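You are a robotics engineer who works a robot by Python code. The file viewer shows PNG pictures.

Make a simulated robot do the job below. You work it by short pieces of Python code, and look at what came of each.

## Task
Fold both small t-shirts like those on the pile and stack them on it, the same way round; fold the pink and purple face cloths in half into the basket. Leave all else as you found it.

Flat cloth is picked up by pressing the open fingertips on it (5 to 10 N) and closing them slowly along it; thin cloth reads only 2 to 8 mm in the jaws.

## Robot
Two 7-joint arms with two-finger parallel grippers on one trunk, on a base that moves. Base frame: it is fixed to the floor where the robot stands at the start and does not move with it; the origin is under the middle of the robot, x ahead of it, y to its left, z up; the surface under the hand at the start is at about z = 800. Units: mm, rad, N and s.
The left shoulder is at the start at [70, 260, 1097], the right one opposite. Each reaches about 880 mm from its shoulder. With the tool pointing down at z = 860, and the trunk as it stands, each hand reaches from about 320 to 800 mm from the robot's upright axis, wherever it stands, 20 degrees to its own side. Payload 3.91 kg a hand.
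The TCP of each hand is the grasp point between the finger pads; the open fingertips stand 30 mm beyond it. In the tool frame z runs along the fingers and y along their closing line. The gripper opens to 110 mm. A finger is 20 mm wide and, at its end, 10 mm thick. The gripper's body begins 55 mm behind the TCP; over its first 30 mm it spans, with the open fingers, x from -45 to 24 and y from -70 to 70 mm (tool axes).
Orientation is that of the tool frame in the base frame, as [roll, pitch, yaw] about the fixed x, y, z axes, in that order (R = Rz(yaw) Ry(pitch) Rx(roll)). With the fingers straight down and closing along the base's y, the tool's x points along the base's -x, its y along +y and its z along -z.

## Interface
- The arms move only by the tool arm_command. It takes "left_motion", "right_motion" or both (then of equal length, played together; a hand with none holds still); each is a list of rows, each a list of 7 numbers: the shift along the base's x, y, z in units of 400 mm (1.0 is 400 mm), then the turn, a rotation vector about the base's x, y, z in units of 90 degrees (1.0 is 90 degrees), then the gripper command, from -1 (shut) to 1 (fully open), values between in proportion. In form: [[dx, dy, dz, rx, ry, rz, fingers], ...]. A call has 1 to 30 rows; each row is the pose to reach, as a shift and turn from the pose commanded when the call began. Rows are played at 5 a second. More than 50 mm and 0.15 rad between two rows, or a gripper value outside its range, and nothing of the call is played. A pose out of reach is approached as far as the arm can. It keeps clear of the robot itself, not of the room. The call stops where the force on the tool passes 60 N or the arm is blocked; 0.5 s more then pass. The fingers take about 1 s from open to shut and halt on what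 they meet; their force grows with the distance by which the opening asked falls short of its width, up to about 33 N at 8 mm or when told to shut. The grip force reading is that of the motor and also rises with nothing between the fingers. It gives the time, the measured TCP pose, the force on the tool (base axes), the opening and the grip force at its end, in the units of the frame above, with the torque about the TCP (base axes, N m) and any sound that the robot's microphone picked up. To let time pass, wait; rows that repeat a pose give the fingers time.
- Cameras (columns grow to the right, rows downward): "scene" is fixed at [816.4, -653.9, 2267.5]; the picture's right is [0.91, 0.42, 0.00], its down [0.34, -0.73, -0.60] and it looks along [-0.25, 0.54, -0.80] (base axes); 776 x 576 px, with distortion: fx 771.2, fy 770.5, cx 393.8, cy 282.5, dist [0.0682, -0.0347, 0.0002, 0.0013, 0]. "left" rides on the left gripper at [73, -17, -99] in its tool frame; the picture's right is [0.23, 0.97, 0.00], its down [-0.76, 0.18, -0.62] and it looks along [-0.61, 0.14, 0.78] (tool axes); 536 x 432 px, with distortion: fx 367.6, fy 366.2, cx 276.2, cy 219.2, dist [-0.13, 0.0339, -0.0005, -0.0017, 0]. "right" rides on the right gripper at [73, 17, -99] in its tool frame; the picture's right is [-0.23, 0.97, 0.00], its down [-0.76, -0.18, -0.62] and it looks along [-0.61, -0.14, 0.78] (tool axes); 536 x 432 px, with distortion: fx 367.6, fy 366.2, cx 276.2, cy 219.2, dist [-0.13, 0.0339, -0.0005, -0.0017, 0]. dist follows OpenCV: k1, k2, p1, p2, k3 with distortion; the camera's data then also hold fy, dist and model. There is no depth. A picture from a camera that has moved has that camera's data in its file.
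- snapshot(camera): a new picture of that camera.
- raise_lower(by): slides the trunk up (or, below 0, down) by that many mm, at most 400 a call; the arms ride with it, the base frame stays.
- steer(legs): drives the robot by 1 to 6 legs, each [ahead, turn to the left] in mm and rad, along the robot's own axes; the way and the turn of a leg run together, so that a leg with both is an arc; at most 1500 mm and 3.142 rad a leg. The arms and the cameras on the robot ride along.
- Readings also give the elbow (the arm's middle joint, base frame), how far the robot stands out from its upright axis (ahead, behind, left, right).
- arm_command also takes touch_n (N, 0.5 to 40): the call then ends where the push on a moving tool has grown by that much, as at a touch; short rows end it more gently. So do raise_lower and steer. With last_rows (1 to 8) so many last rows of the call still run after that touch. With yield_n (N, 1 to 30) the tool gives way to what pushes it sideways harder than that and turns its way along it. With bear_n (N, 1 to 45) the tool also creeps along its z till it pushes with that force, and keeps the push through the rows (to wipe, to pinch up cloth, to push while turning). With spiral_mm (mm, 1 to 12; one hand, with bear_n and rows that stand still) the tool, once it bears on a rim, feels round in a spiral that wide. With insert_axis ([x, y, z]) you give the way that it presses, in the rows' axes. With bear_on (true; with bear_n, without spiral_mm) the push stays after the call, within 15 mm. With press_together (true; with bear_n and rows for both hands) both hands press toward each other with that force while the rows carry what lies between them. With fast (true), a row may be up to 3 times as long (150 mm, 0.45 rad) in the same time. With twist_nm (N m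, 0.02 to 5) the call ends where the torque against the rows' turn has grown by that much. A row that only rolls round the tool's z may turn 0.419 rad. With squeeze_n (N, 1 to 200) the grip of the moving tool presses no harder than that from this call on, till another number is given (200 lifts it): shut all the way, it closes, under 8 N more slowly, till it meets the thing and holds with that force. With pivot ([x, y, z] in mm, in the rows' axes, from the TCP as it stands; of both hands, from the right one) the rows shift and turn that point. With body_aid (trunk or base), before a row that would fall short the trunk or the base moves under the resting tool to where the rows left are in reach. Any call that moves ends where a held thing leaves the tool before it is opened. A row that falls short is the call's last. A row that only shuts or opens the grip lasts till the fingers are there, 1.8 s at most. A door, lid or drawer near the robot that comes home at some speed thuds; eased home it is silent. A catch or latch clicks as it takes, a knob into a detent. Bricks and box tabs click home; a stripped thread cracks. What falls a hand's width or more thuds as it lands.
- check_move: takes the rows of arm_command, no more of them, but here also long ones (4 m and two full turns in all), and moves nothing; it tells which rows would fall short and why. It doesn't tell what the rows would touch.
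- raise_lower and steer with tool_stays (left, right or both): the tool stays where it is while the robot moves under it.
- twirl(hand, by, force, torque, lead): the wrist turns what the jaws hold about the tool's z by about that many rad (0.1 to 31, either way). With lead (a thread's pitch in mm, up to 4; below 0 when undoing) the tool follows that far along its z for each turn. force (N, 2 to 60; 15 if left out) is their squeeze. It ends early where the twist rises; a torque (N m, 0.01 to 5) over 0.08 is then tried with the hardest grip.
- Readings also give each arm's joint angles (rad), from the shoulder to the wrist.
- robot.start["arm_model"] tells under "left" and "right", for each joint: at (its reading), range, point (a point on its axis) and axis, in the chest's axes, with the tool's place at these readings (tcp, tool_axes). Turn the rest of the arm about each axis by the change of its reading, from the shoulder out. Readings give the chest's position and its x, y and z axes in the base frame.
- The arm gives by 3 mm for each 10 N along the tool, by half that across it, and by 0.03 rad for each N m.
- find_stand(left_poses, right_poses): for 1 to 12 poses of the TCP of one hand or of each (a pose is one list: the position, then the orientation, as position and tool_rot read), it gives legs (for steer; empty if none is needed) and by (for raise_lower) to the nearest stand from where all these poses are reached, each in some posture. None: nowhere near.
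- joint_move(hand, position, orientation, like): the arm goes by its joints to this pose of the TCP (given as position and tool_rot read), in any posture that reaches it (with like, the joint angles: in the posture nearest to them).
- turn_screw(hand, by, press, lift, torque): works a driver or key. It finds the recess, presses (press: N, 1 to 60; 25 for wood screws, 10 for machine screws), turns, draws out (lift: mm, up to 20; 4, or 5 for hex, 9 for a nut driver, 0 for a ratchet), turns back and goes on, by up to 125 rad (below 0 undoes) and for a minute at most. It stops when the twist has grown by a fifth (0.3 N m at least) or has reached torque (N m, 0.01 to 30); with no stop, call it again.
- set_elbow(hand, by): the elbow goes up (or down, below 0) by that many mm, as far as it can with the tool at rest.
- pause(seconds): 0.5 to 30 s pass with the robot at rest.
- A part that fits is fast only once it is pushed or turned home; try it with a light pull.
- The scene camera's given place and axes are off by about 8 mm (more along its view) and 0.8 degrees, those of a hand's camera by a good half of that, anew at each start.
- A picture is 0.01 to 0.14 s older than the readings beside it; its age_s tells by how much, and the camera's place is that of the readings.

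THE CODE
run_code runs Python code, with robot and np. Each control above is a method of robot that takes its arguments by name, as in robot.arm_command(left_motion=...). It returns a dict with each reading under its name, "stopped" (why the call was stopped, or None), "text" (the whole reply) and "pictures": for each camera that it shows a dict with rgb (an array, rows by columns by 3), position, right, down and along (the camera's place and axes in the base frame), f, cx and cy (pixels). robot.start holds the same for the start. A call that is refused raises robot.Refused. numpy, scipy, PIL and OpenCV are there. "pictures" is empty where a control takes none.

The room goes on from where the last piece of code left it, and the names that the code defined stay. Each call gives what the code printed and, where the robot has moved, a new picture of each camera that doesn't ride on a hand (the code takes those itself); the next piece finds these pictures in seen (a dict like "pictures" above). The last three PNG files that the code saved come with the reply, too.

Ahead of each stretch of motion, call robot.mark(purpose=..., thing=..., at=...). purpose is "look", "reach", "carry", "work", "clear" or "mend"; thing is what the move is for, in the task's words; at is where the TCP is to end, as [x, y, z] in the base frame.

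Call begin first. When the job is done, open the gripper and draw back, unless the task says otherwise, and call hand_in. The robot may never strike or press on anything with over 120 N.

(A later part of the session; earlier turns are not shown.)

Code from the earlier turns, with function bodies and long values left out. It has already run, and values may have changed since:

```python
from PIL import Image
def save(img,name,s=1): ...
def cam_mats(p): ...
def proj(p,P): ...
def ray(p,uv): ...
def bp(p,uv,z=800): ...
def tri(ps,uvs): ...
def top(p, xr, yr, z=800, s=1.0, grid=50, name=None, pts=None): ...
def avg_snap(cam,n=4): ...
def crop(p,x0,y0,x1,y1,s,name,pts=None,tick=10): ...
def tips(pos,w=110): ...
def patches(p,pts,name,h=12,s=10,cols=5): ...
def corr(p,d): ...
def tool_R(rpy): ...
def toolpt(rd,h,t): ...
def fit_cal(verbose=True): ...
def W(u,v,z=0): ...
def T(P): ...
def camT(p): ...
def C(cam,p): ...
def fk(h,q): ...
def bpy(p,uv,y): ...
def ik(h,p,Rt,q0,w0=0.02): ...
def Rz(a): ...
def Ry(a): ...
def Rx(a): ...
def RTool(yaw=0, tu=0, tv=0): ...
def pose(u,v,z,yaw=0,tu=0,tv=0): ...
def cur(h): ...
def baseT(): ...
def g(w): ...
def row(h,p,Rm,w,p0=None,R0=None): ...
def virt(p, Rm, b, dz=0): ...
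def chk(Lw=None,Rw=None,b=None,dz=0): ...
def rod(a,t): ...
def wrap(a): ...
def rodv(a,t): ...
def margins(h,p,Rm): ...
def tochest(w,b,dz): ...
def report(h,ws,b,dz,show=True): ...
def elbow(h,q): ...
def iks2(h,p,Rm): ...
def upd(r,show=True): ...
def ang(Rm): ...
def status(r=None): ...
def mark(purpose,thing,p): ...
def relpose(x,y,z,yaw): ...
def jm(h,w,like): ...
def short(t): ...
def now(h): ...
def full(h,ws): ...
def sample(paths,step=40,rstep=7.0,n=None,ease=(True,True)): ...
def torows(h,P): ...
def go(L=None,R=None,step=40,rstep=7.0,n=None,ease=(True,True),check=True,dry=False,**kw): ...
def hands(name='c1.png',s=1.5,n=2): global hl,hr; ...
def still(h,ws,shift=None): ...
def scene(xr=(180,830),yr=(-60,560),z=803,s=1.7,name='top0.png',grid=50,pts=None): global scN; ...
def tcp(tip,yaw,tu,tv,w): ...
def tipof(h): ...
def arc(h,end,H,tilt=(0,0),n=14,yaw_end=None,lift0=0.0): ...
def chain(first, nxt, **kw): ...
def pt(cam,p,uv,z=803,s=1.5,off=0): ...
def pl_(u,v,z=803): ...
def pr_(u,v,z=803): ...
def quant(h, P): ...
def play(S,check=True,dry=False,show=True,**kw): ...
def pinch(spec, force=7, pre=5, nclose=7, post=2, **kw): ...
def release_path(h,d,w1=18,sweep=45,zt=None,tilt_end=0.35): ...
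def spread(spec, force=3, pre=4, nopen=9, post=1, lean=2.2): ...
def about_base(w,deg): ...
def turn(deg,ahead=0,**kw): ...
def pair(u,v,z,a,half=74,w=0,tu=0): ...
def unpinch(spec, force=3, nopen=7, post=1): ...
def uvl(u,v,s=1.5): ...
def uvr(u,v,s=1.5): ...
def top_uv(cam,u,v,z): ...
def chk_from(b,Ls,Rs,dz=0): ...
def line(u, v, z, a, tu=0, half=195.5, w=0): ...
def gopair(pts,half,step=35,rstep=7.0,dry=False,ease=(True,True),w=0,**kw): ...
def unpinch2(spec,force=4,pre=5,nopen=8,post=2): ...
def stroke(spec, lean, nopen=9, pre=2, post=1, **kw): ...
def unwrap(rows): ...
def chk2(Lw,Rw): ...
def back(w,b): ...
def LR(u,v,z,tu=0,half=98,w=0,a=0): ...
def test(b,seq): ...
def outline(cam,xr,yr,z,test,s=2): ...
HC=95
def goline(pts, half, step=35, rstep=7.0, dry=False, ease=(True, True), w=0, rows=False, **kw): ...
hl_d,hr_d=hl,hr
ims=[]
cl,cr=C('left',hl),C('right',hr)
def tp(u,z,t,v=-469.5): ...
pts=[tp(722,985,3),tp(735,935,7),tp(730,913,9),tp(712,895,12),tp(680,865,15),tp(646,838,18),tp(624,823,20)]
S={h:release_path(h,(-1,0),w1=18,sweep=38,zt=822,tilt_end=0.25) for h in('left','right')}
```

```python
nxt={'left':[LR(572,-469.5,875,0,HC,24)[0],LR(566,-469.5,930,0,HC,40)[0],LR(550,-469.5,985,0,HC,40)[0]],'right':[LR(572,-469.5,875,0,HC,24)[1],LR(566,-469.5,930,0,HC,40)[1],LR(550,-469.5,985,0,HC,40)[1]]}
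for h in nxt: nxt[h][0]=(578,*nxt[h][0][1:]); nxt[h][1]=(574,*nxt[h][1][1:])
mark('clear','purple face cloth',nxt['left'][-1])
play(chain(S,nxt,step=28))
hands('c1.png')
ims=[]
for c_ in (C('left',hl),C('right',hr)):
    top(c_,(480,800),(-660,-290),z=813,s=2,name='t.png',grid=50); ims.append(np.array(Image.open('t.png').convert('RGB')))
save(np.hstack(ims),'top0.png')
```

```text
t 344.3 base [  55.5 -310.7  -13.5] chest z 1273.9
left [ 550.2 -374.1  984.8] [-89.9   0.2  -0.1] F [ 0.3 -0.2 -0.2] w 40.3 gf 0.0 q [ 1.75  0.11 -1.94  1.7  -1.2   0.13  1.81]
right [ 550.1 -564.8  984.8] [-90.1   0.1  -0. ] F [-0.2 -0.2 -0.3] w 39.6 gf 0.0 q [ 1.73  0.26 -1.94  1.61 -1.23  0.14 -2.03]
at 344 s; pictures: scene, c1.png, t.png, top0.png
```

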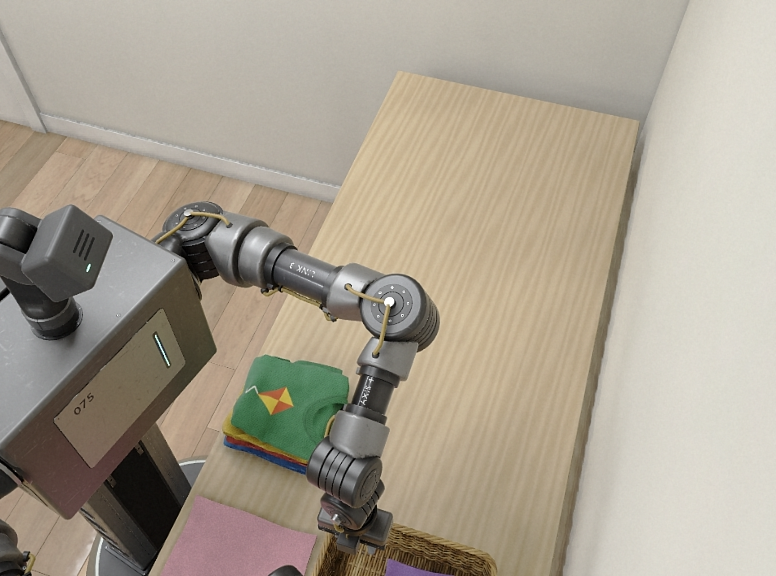

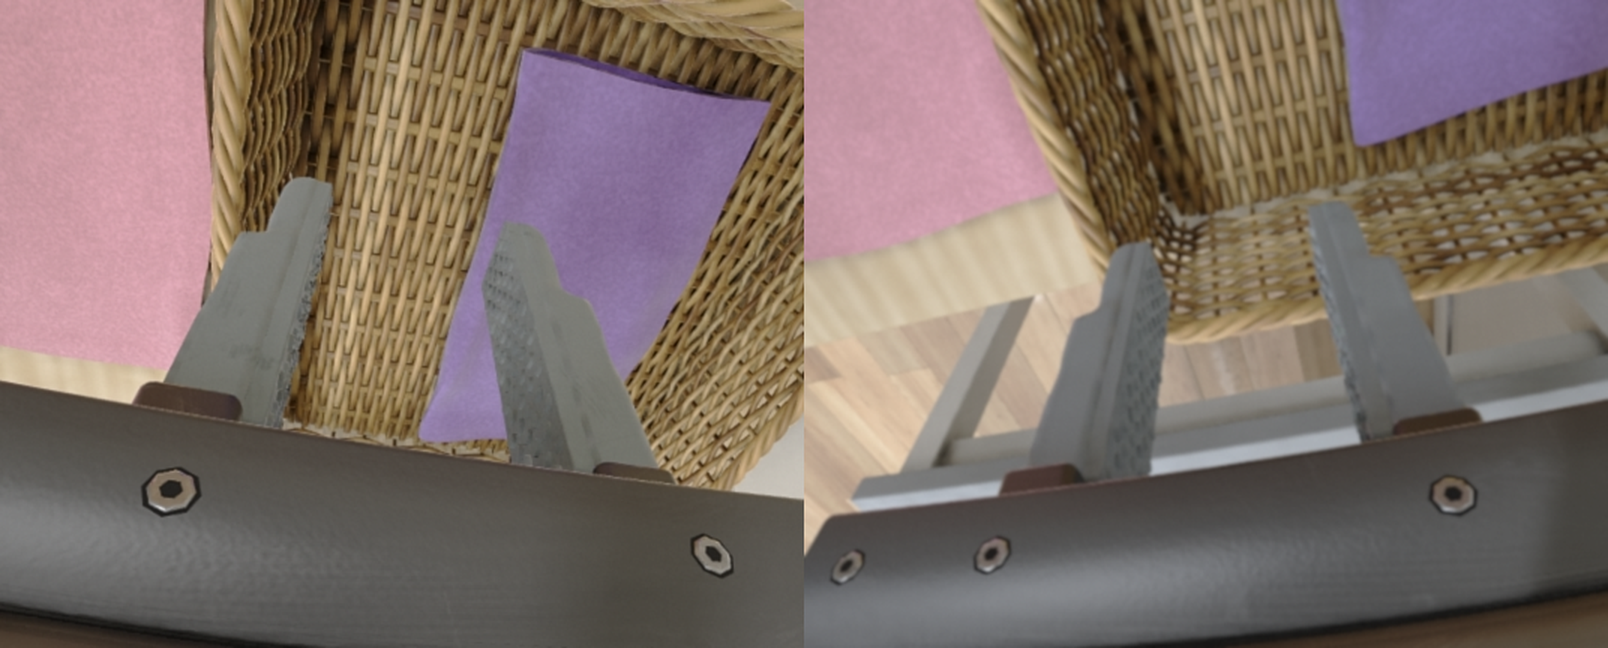

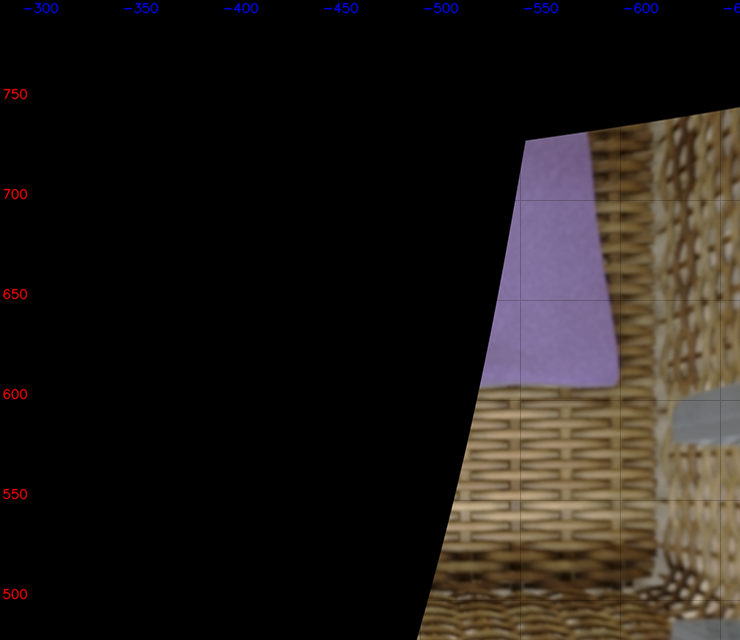

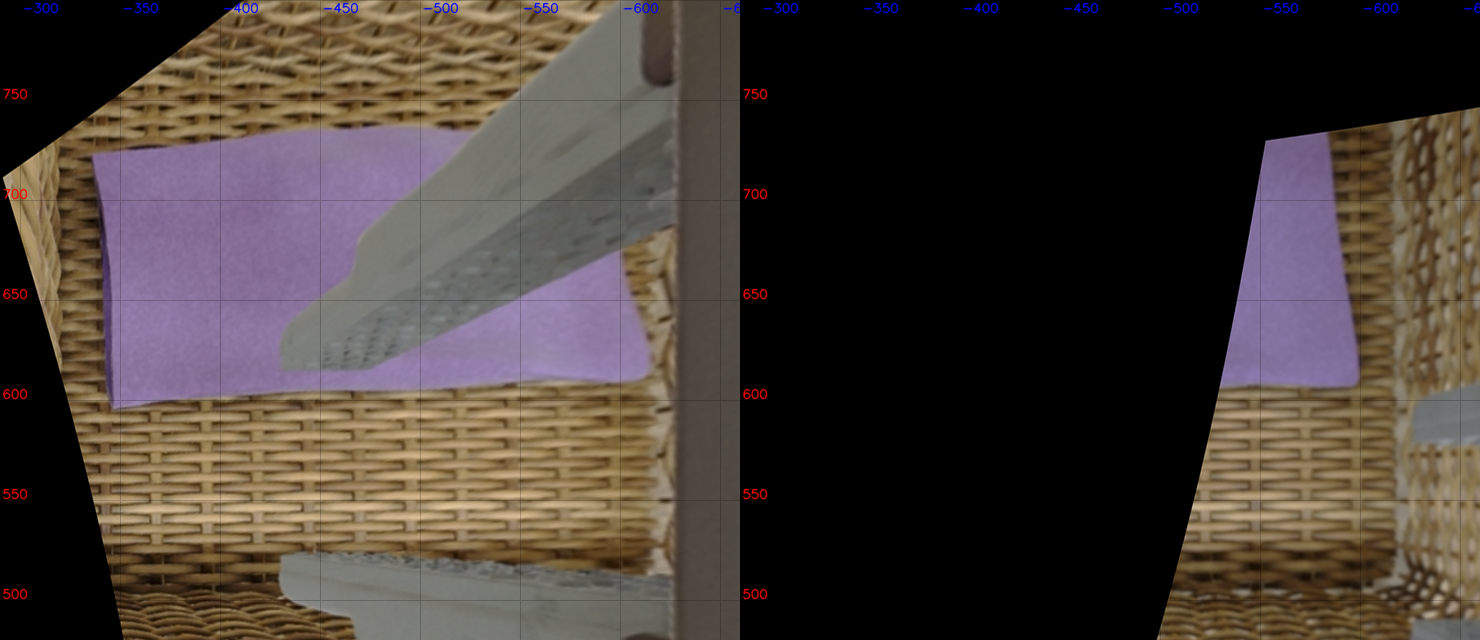

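```python
cl,cr=C('left',hl),C('right',hr)
print('purple fold corner',tri([cl,cr],[uvl(421,439),uvr(1357,144)]).round(1))
z=803.5
print('pink far edge L',pl_(204,5,z).round(0),pl_(211,180,z).round(0),pl_(202,300,z).round(0),'right edge',pl_(2,346,z).round(0),pl_(160,371,z).round(0),pr_(806,262,z).round(0),pr_(1055,192,z).round(0))
hl_f,hr_f=hl,hr
m0=LR(440,-467,985,0,HC,40); m1=LR(350,-466,950,0,HC,40)
mark('reach','pink face cloth',LR(326,-465,839,0,HC,40)[0])
go([m0[0],m1[0]],[m0[1],m1[1]],step=38)
hands('c1.png')
ims=[]
for c_ in (C('left',hl),C('right',hr),C('left',hl_f)):
    top(c_,(160,500),(-640,-300),z=803.5,s=1.55,name='t.png',grid=50); ims.append(np.array(Image.open('t.png').convert('RGB')))
save(np.hstack(ims),'top0.png')
```

```text
purple fold corner [ 606.  -588.7  834.7]
pink far edge L [ 453. -360.  804.] [ 459. -446.  804.] [ 454. -528.  804.] right edge [ 312. -600.  804.] [ 424. -597.  804.] [ 275. -590.  804.] [ 448. -590.  804.]
t 346.5 base [  55.5 -310.7  -13.5] chest z 1274.0
left [ 349.7 -371.7  950. ] [-89.9  -0.2   0.2] F [0.1 0.2 0.1] w 40.3 gf 0.0 q [ 1.68 -0.14 -1.93  2.21 -1.2  -0.13  2.54]
right [ 349.8 -560.8  950.1] [-90.1  -0.    0. ] F [-0.3 -0.2 -0.2] w 39.6 gf 0.1 q [ 1.69  0.37 -2.03  2.4  -1.2  -0.22 -1.41]
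at 346 s; pictures: scene, c1.png, t.png, top0.png
```

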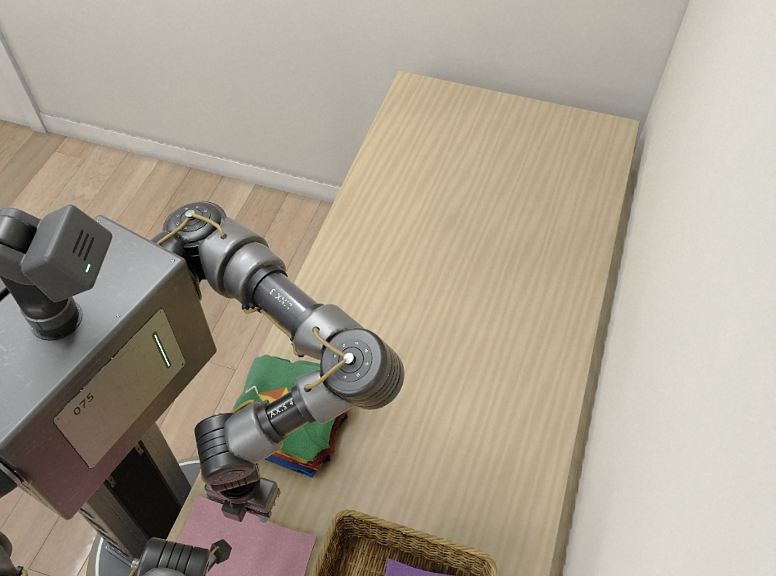

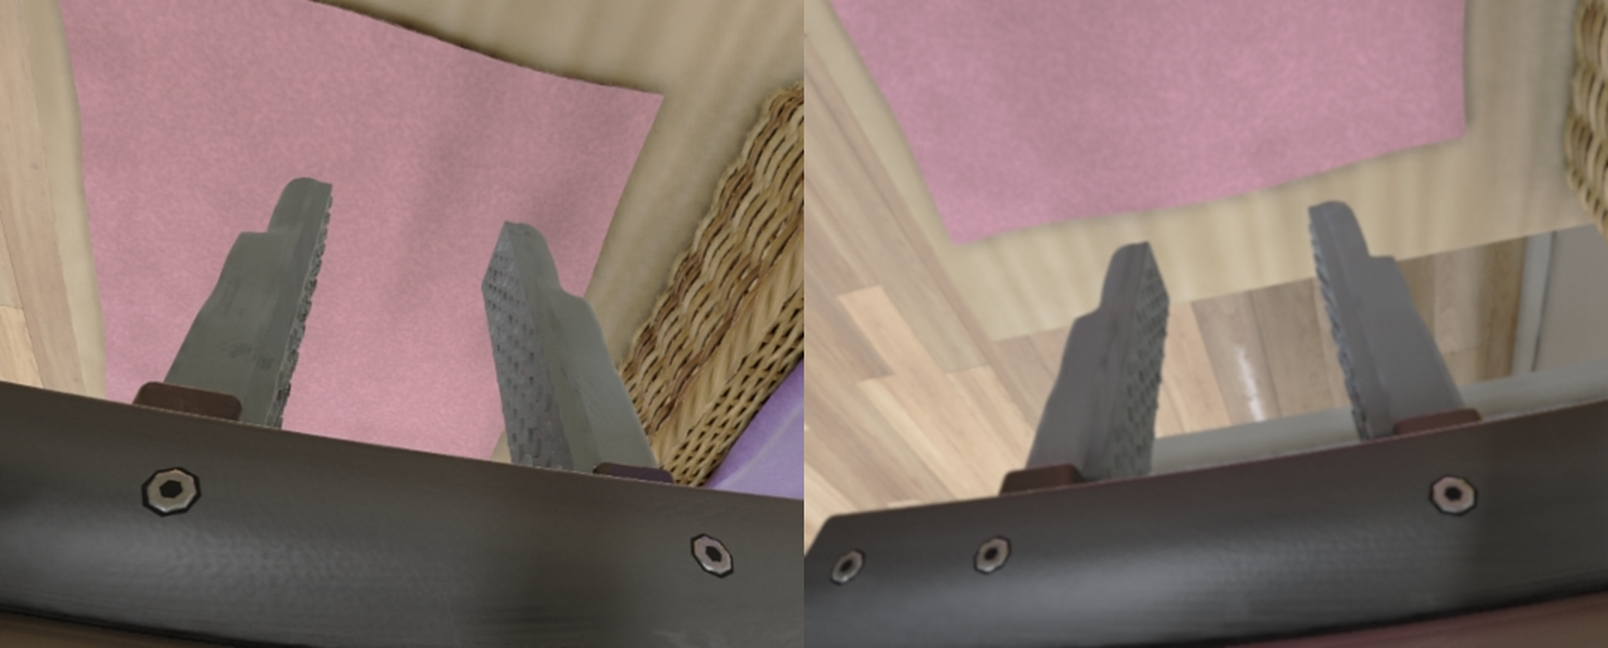

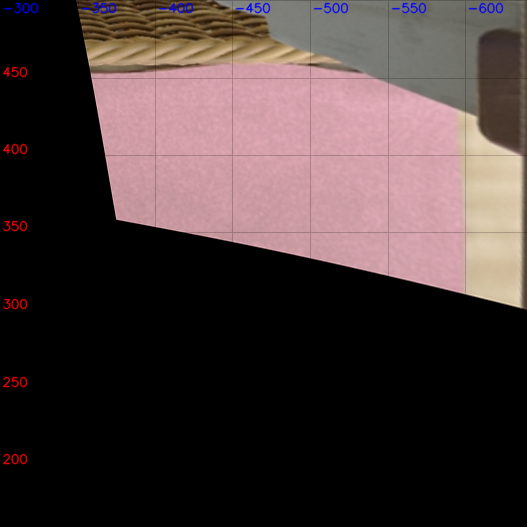

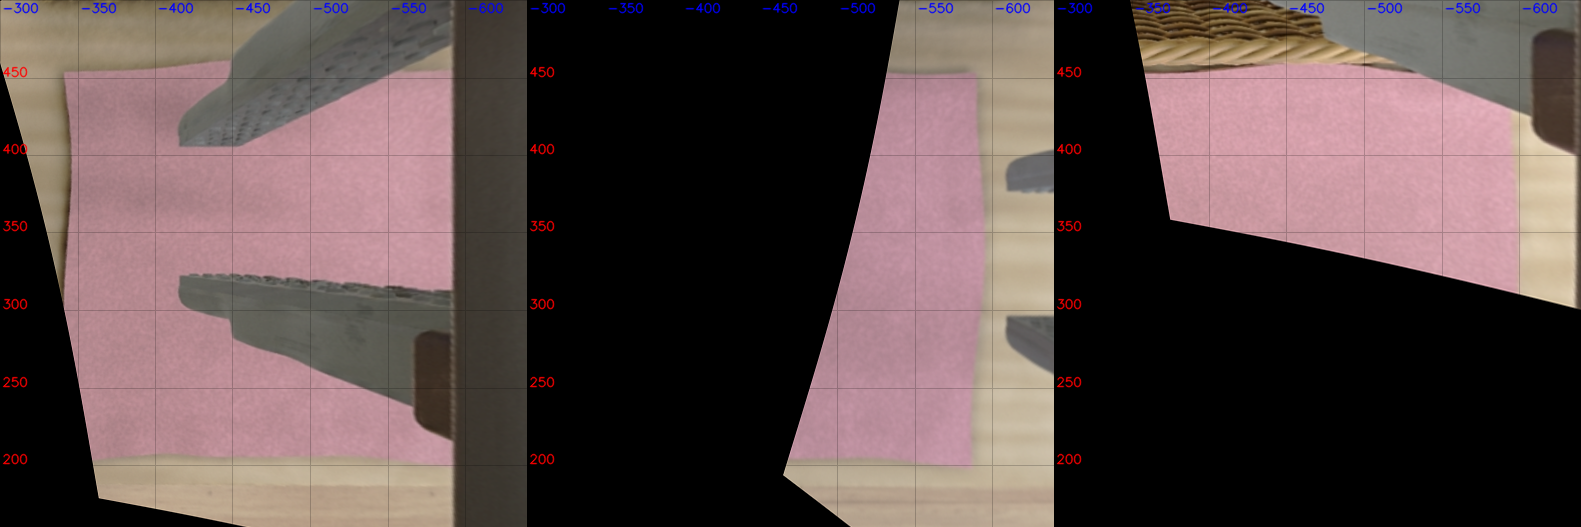

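```python
e=LR(328,-468,838.5,0,HC,40,a=-0.4); m=LR(331,-468,880,0,HC,40,a=-0.4)
mark('reach','pink face cloth',e[0])
go([m[0],e[0]],[m[1],e[1]],step=24)
mark('work','pink face cloth (pinch its middle line)',(*e[0][:2],832))
pinch({'left':((1,0),0,(0,0)),'right':((1,0),0,(0,0))},force=7,pre=5,nclose=8,post=2)
hands('c1.png')
```

```text
t 348.9 base [  55.5 -310.7  -13.5] chest z 1274.7
left [ 328.6 -373.   838.7] [-90.4  -0.1  -0.3] F [ 0.1 -0.   0. ] w 40.3 gf 0.2 q [ 1.42 -0.2  -2.14  2.02 -1.13 -0.36  2.4 ]
right [ 328.1 -561.9  838.8] [-90.1  -0.    0. ] F [-0.7 -0.4 -0.1] w 39.6 gf 0.0 q [ 1.4   0.36 -2.14  2.22 -1.14 -0.5  -1.58]
t 353.3 base [  55.5 -310.7  -13.5] chest z 1274.7
left [ 328.8 -373.3  833.3] [-90.6   0.3  -0.4] F [1.3 0.2 6.7] w 4.7 gf 17.4 q [ 1.41 -0.2  -2.15  2.01 -1.13 -0.38  2.39]
right [ 327.8 -561.7  833.7] [-90.3   0.4  -0.1] F [-1.2 -0.5  5.9] w 4.7 gf 16.9 q [ 1.39  0.36 -2.14  2.21 -1.13 -0.51 -1.59]
at 353 s; pictures: scene, c1.png
```

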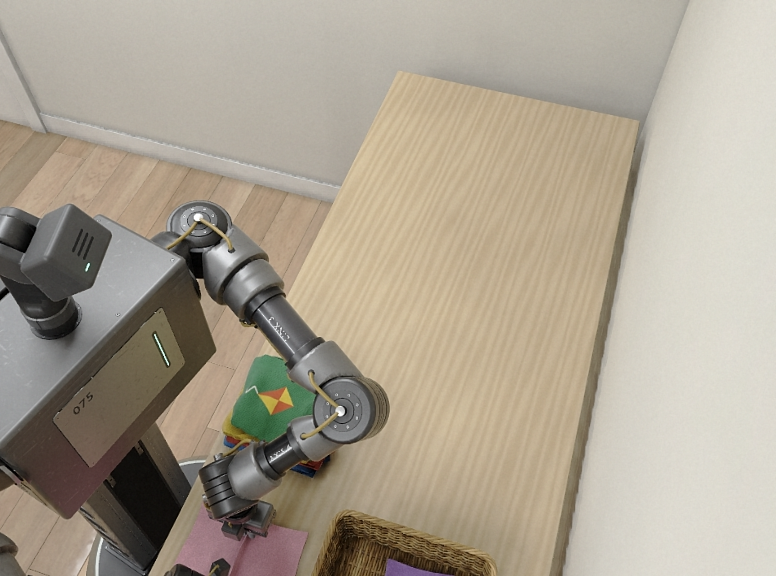

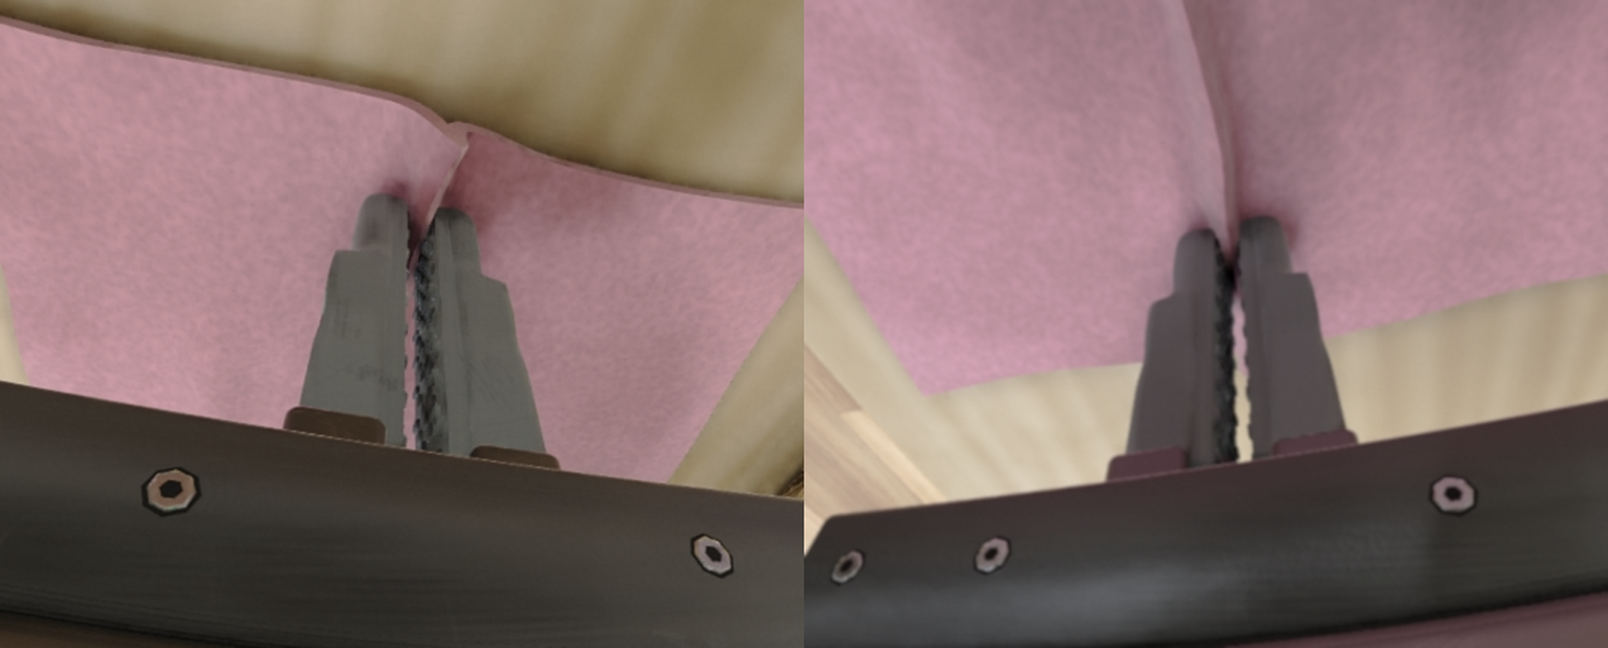

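```python
pts=[(329,-467.5,895,-0.3),(345,-468,965,0),(400,-468,1042,0),(500,-469,1062,0),(600,-469.5,1048,0),(670,-469.5,1020,0)]
mark('carry','pink face cloth into the basket',LR(614,-469.5,858,0,HC)[0])
goline(pts,94.3,step=27)
hands('c1.png')
ims=[]
for c_ in (C('left',hl),C('right',hr)):
    top(c_,(480,800),(-660,-290),z=815,s=2,name='t.png',grid=50); ims.append(np.array(Image.open('t.png').convert('RGB')))
save(np.hstack(ims),'top0.png')
```

```text
t 358.5 base [  55.5 -310.7  -13.5] chest z 1274.2
left [ 670.1 -374.4 1017.9] [-90.2  -0.1   0.5] F [ 0.3 -0.9 -0.1] w 4.3 gf 16.7 q [ 1.82  0.02 -2.12  1.17 -1.16  0.43  1.41]
right [ 670.  -564.2 1017.2] [-89.8  -0.3   0.2] F [-0.4  0.6 -0.3] w 4.3 gf 17.1 q [ 1.77 -0.06 -2.21  0.87 -1.18  0.57 -2.4 ]
at 360 s; pictures: scene, c1.png, t.png, top0.png
```

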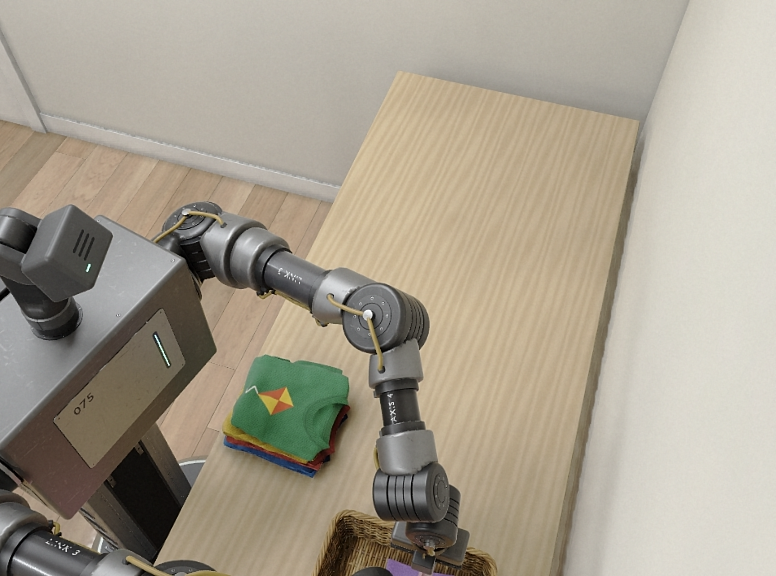

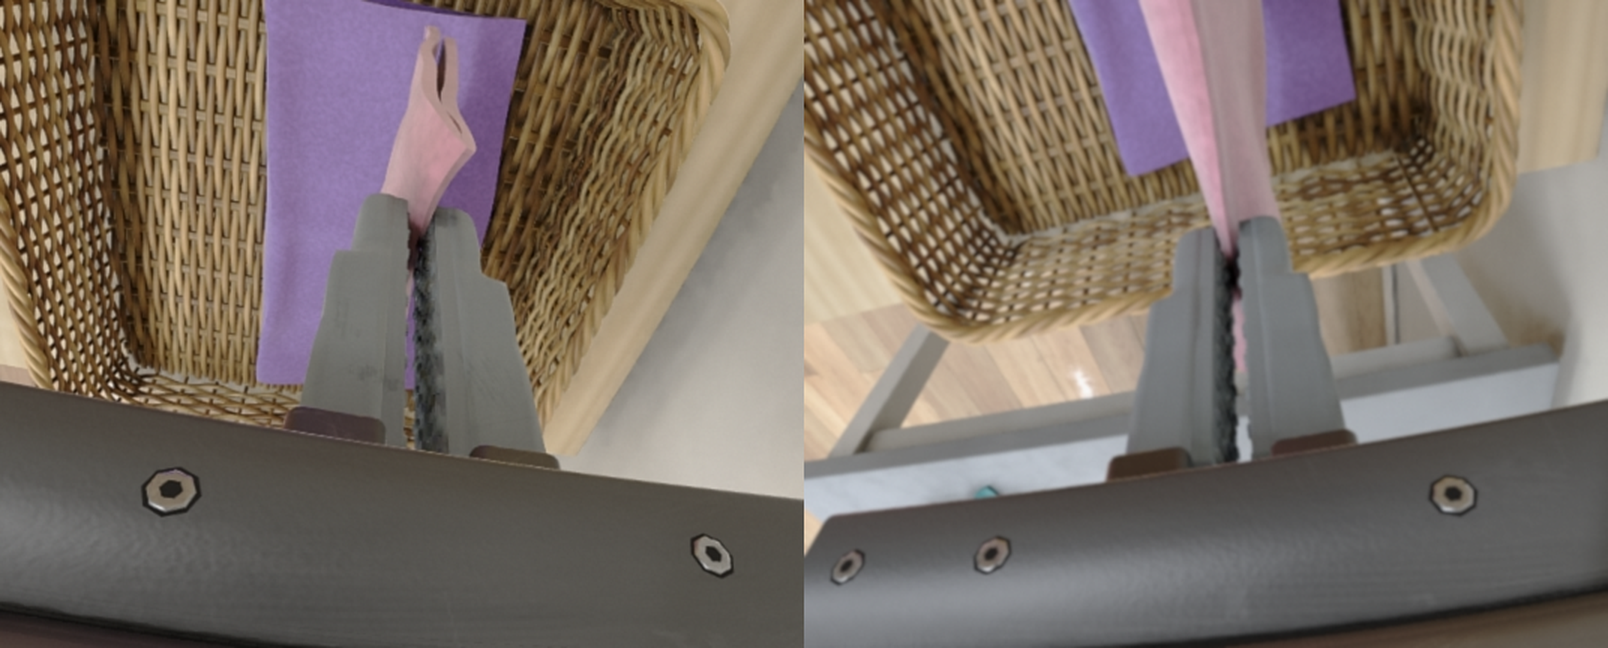

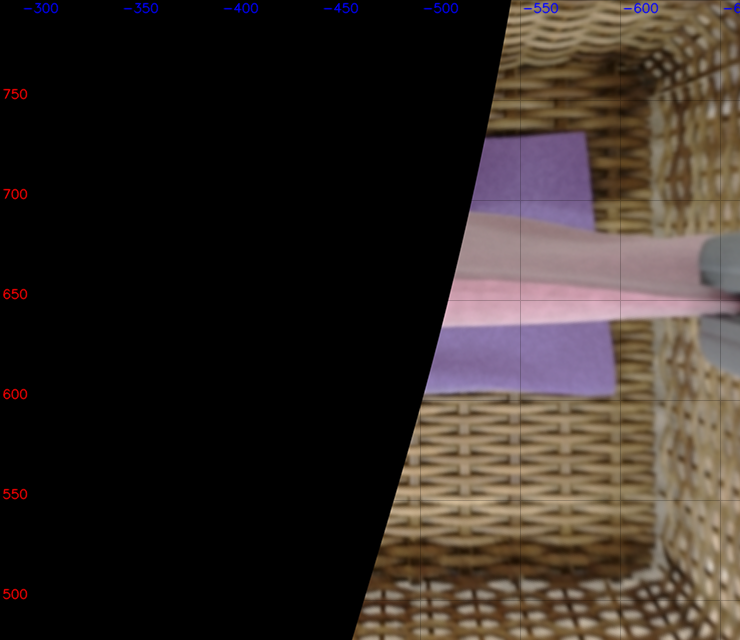

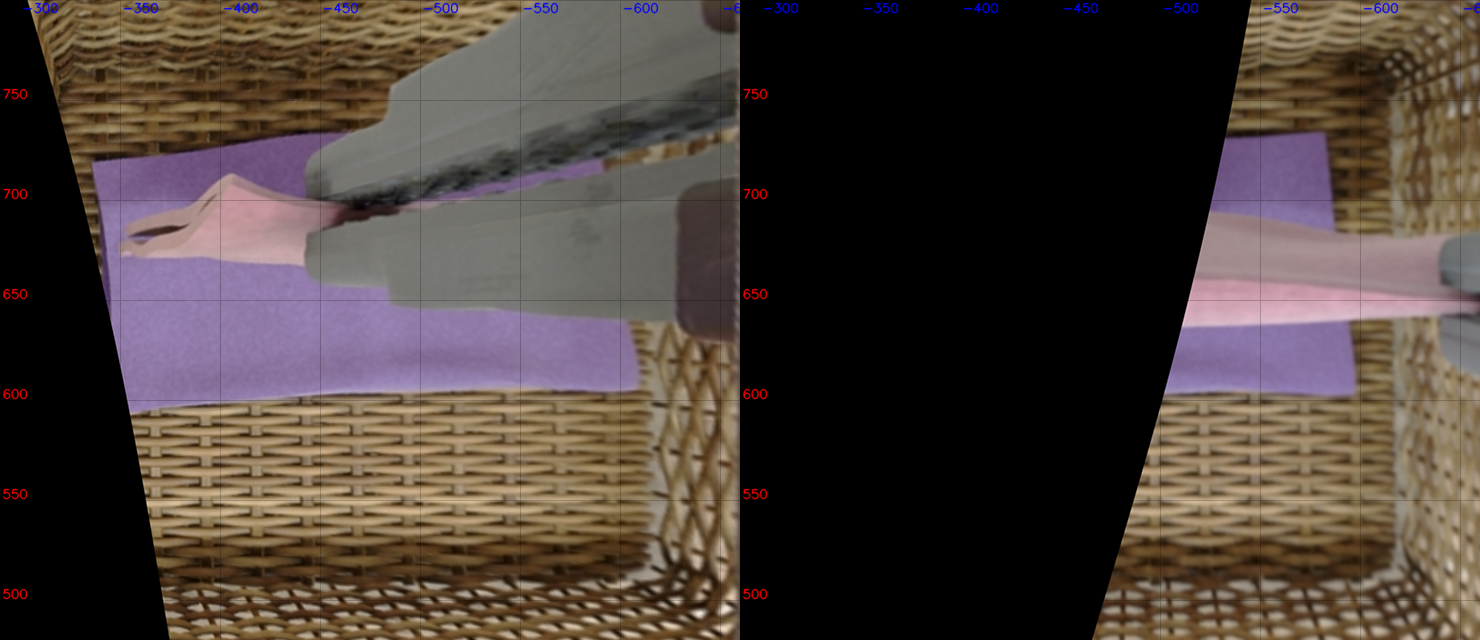

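```python
cl,cr,clf,crf=C('left',hl),C('right',hr),C('left',hl_f),C('right',hr_f)
print('far left',tri([cl,clf],[uvl(526,21),uvl(771,101)]).round(1))
print('fold right',tri([cl,cr,clf,crf],[uvl(257,381),uvr(1136,175),uvl(421,439),uvr(1357,144)]).round(1), tri([cr,crf],[uvr(1136,175),uvr(1357,144)]).round(1))
scN=avg_snap('scene',3); save(scN['rgb'][500:576,340:500],'sc.png',6)
save(hl_f['rgb'][10:310,260:536],'c1.png',3)
```

```text
far left [ 718.3 -335.2  819.2]
fold right [ 608.4 -592.7  829.5] [ 607.8 -596.6  816.7]
at 360 s; pictures: sc.png, c1.png
```

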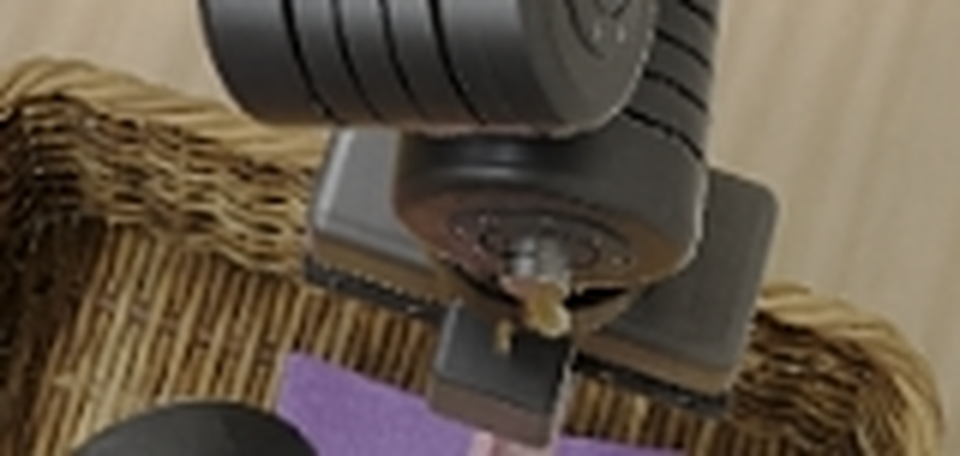

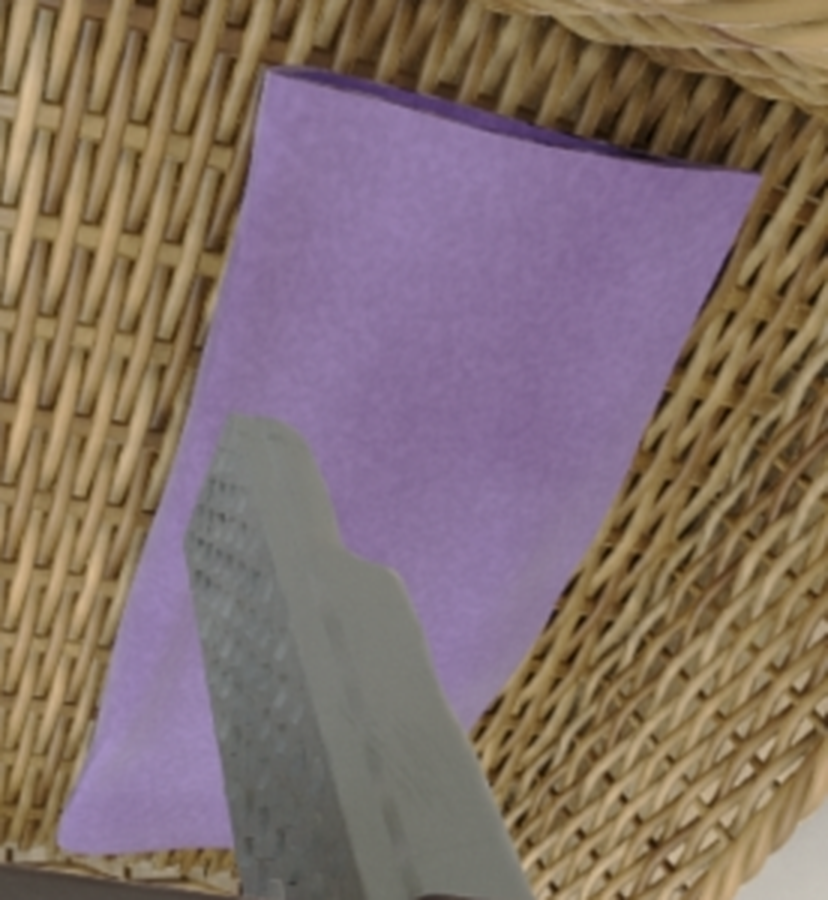

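```python
pts=[tp(700,965,3,-468),tp(713,940,6,-467),tp(709,921,8,-467),tp(692,903,11,-467),tp(660,873,13,-467),tp(627,847,16,-467),tp(606,833,18,-467)]
mark('carry','pink face cloth into the basket',LR(*pts[-1][:3],half=HC)[0])
goline(pts,94.6,step=15,rstep=4)
hands('c1.png')
```

```text
t 363.4 base [  55.5 -310.7  -13.5] chest z 1275.0
left [ 596.3 -372.9  861.7] [-89.8  17.7  -0.1] F [ 0.5 -0.6  0.2] w 4.3 gf 16.8 q [ 1.56  0.02 -2.17  1.55 -1.03 -0.3   1.78]
right [ 597.3 -562.   861.4] [-90.   17.8   0.2] F [-0.2  0.3  0. ] w 4.3 gf 16.1 q [ 1.54  0.22 -2.15  1.51 -0.83 -0.26 -2.1 ]
at 363 s; pictures: scene, c1.png
```

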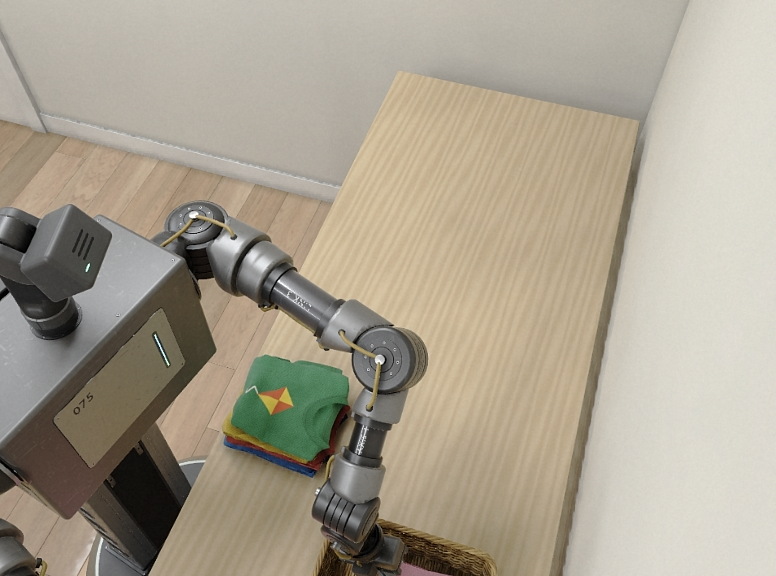

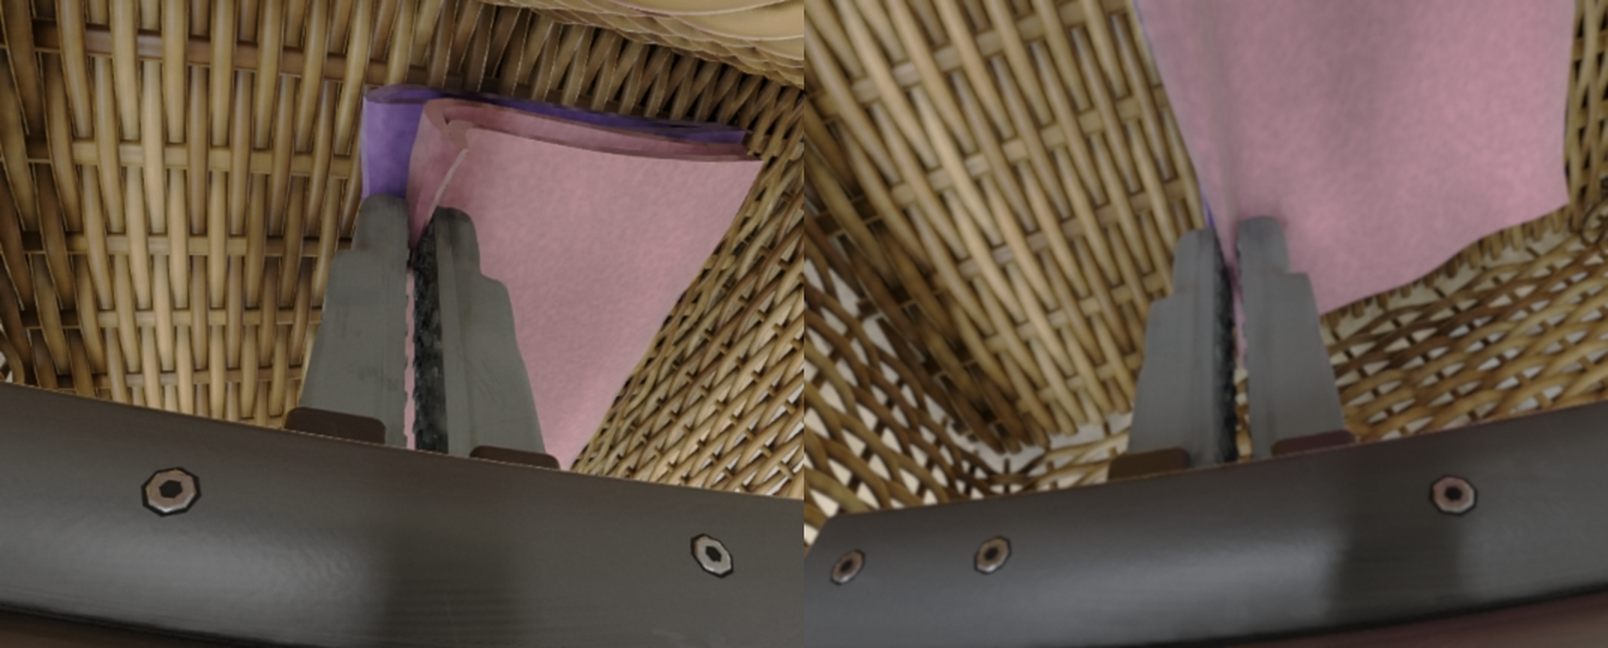

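```python
S={h:release_path(h,(-1,0),w1=18,sweep=36,zt=832,tilt_end=0.2) for h in('left','right')}
for s in S['left']:
    t=np.radians(s[4]); print('body corner',round(s[0]-55*np.sin(t)-70*np.cos(t)),round(s[2]+55*np.cos(t)-70*np.sin(t)),end='; ')
W3=[LR(563,-467,885,0,HC,24),LR(560,-467,940,0,HC,50),LR(548,-467,1000,0,HC,80)]
nxt={'left':[w[0] for w in W3],'right':[w[1] for w in W3]}
mark('clear','pink face cloth',nxt['left'][-1])
play(chain(S,nxt,step=28))
hands('c1.png')
ims=[]
for c_ in (C('left',hl),C('right',hr)):
    top(c_,(480,800),(-660,-290),z=826,s=2,name='t.png',grid=50); ims.append(np.array(Image.open('t.png').convert('RGB')))
save(np.hstack(ims),'top0.png')
```

```text
body corner 513 892; body corner 514 894; body corner 515 897; body corner 511 901; body corner 502 905; body corner 494 913; t 366.2 base [  55.5 -310.7  -13.5] chest z 1274.3
left [ 547.6 -371.2  999.8] [-90.1   0.1  -0. ] F [ 0.2  0.3 -0.2] w 79.9 gf 0.0 q [ 1.8   0.11 -1.97  1.73 -1.17  0.17  1.84]
right [ 547.4 -561.6 1000.1] [-89.9   0.1  -0.3] F [-0.2 -0.2 -0.2] w 80.3 gf 0.2 q [ 1.81  0.24 -2.01  1.65 -1.18  0.2  -1.99]
at 366 s; pictures: scene, c1.png, t.png, top0.png
```

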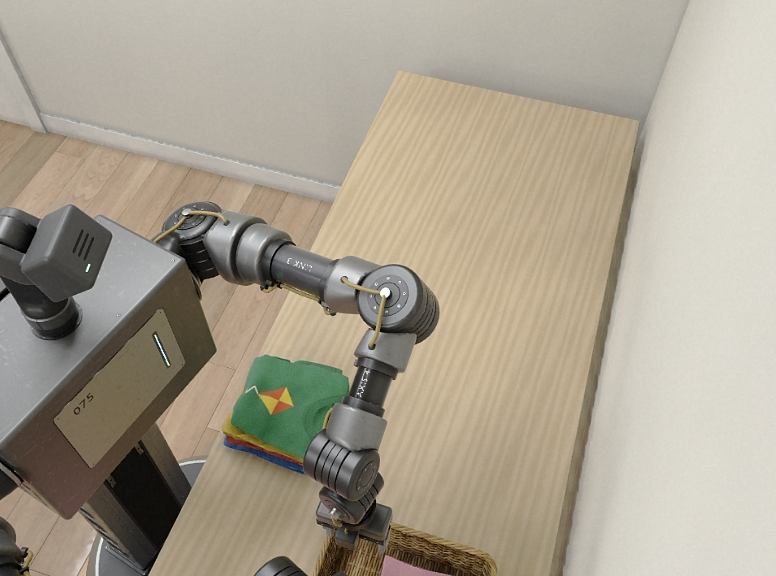

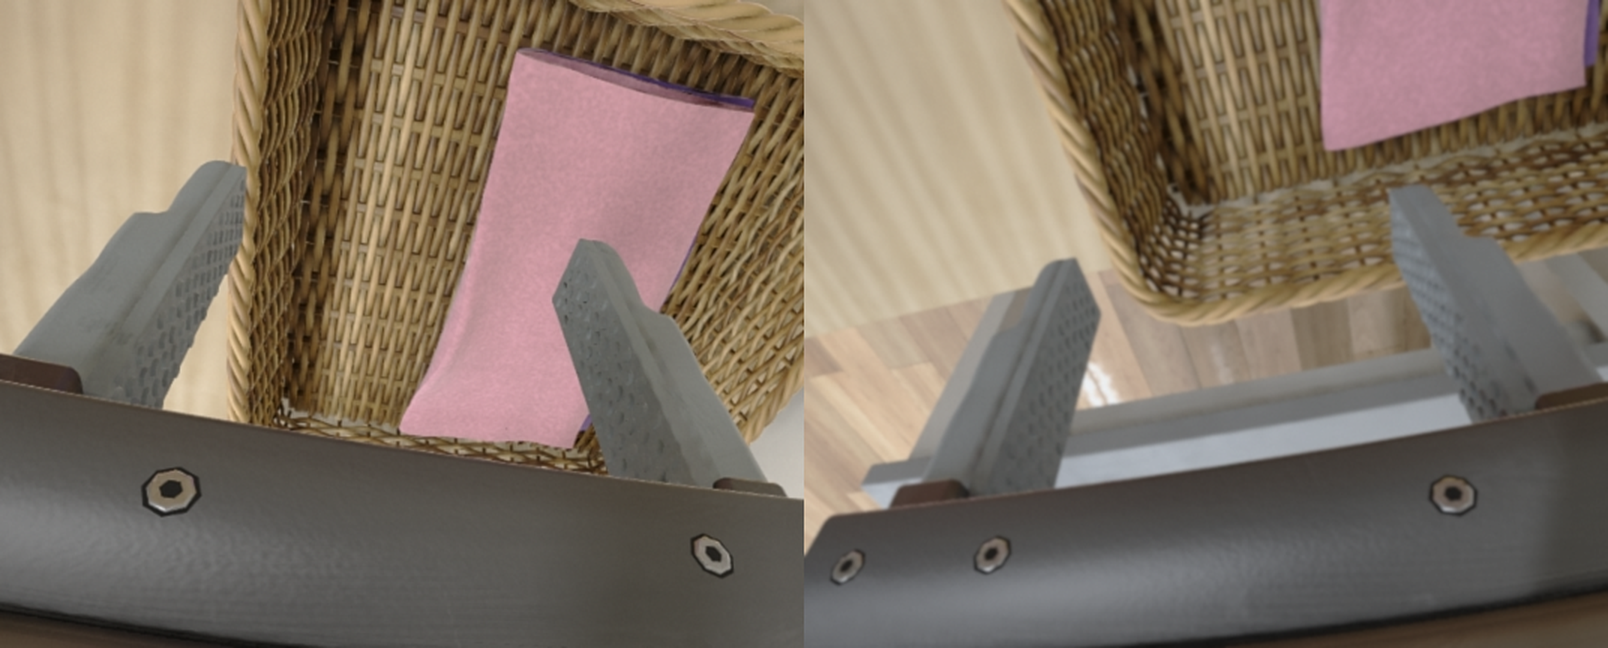

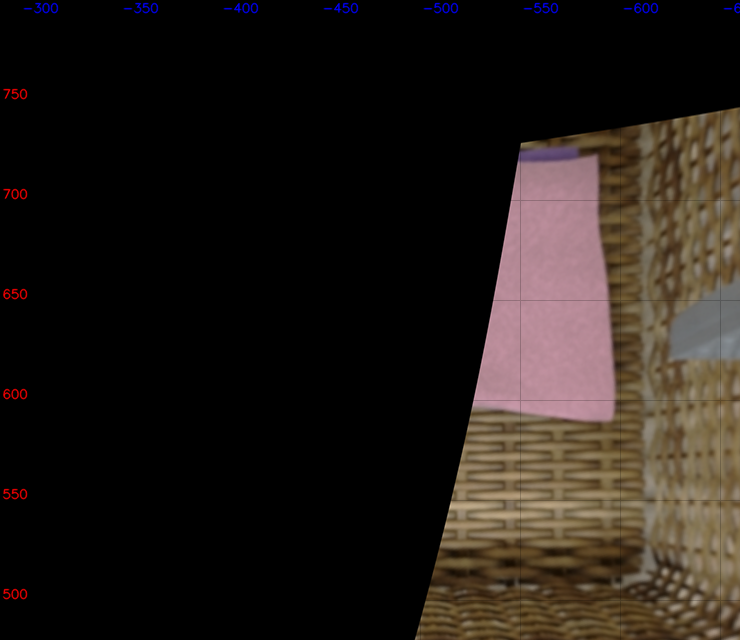

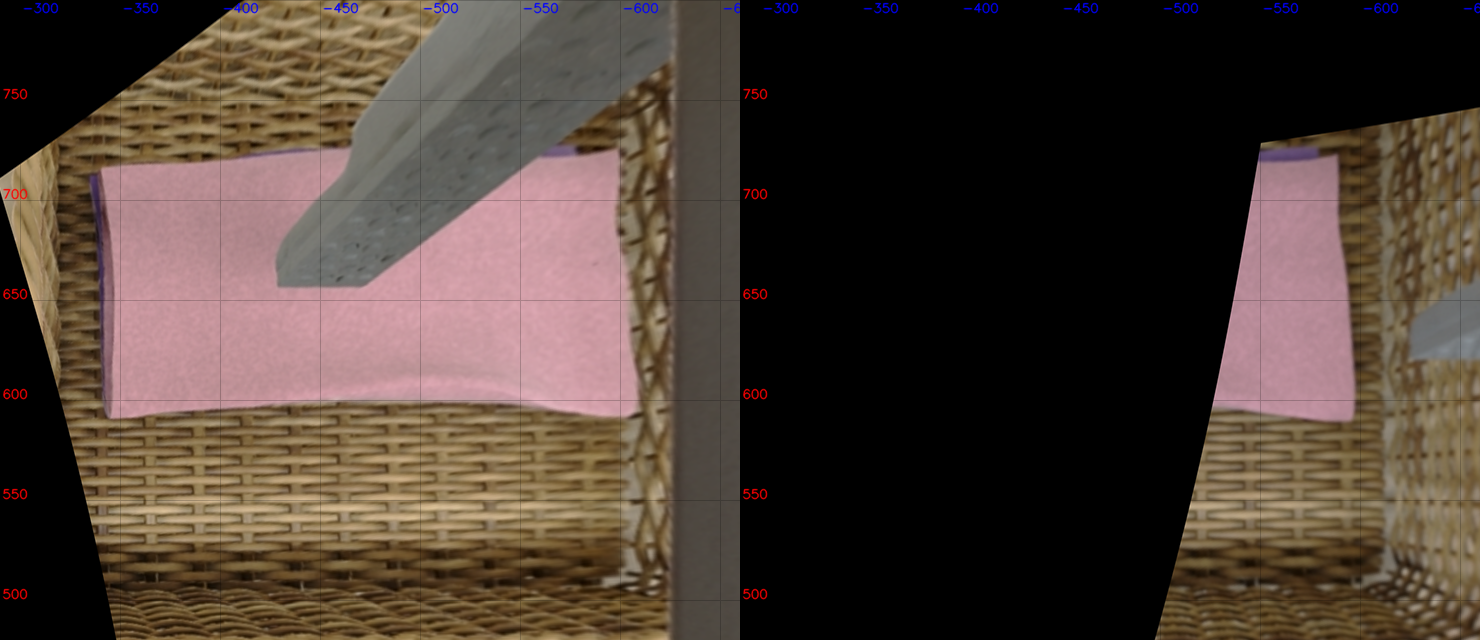

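```python
L=[(490,-345,1050,-90,0,0,100),(430,-310,1075,-90,0,0,110)]
R=[(495,-580,1050,270,0,-9,100),(435,-600,1075,270,0,-20,110)]
mark('clear','hands clear of the basket',L[-1])
go(L,R,step=30,rstep=5)
hands('c1.png')
scene((150,850),(-450,100),885,1.6,'top0.png',grid=50)
s0=robot.start['pictures']['scene']['rgb']
save(np.hstack([s0[330:576,180:560],scN['rgb'][330:576,180:560]]),'sc.png',2.1)
```

```text
t 368.3 base [  55.5 -310.7  -13.5] chest z 1273.8
left [ 431.  -310.1 1074.7] [-90.    0.3  -0.1] F [ 0.3 -0.   0.1] w 110.2 gf 0.1 q [ 1.97  0.21 -1.79  2.31 -1.21  0.2   2.32]
right [ 435.7 -600.4 1074.9] [-90.    0.3 -20. ] F [-0.2 -0.5 -0.3] w 110.2 gf 0.0 q [ 2.13  0.17 -2.14  2.16 -1.25  0.24 -1.55]
at 368 s; pictures: scene, c1.png, top0.png, sc.png
```

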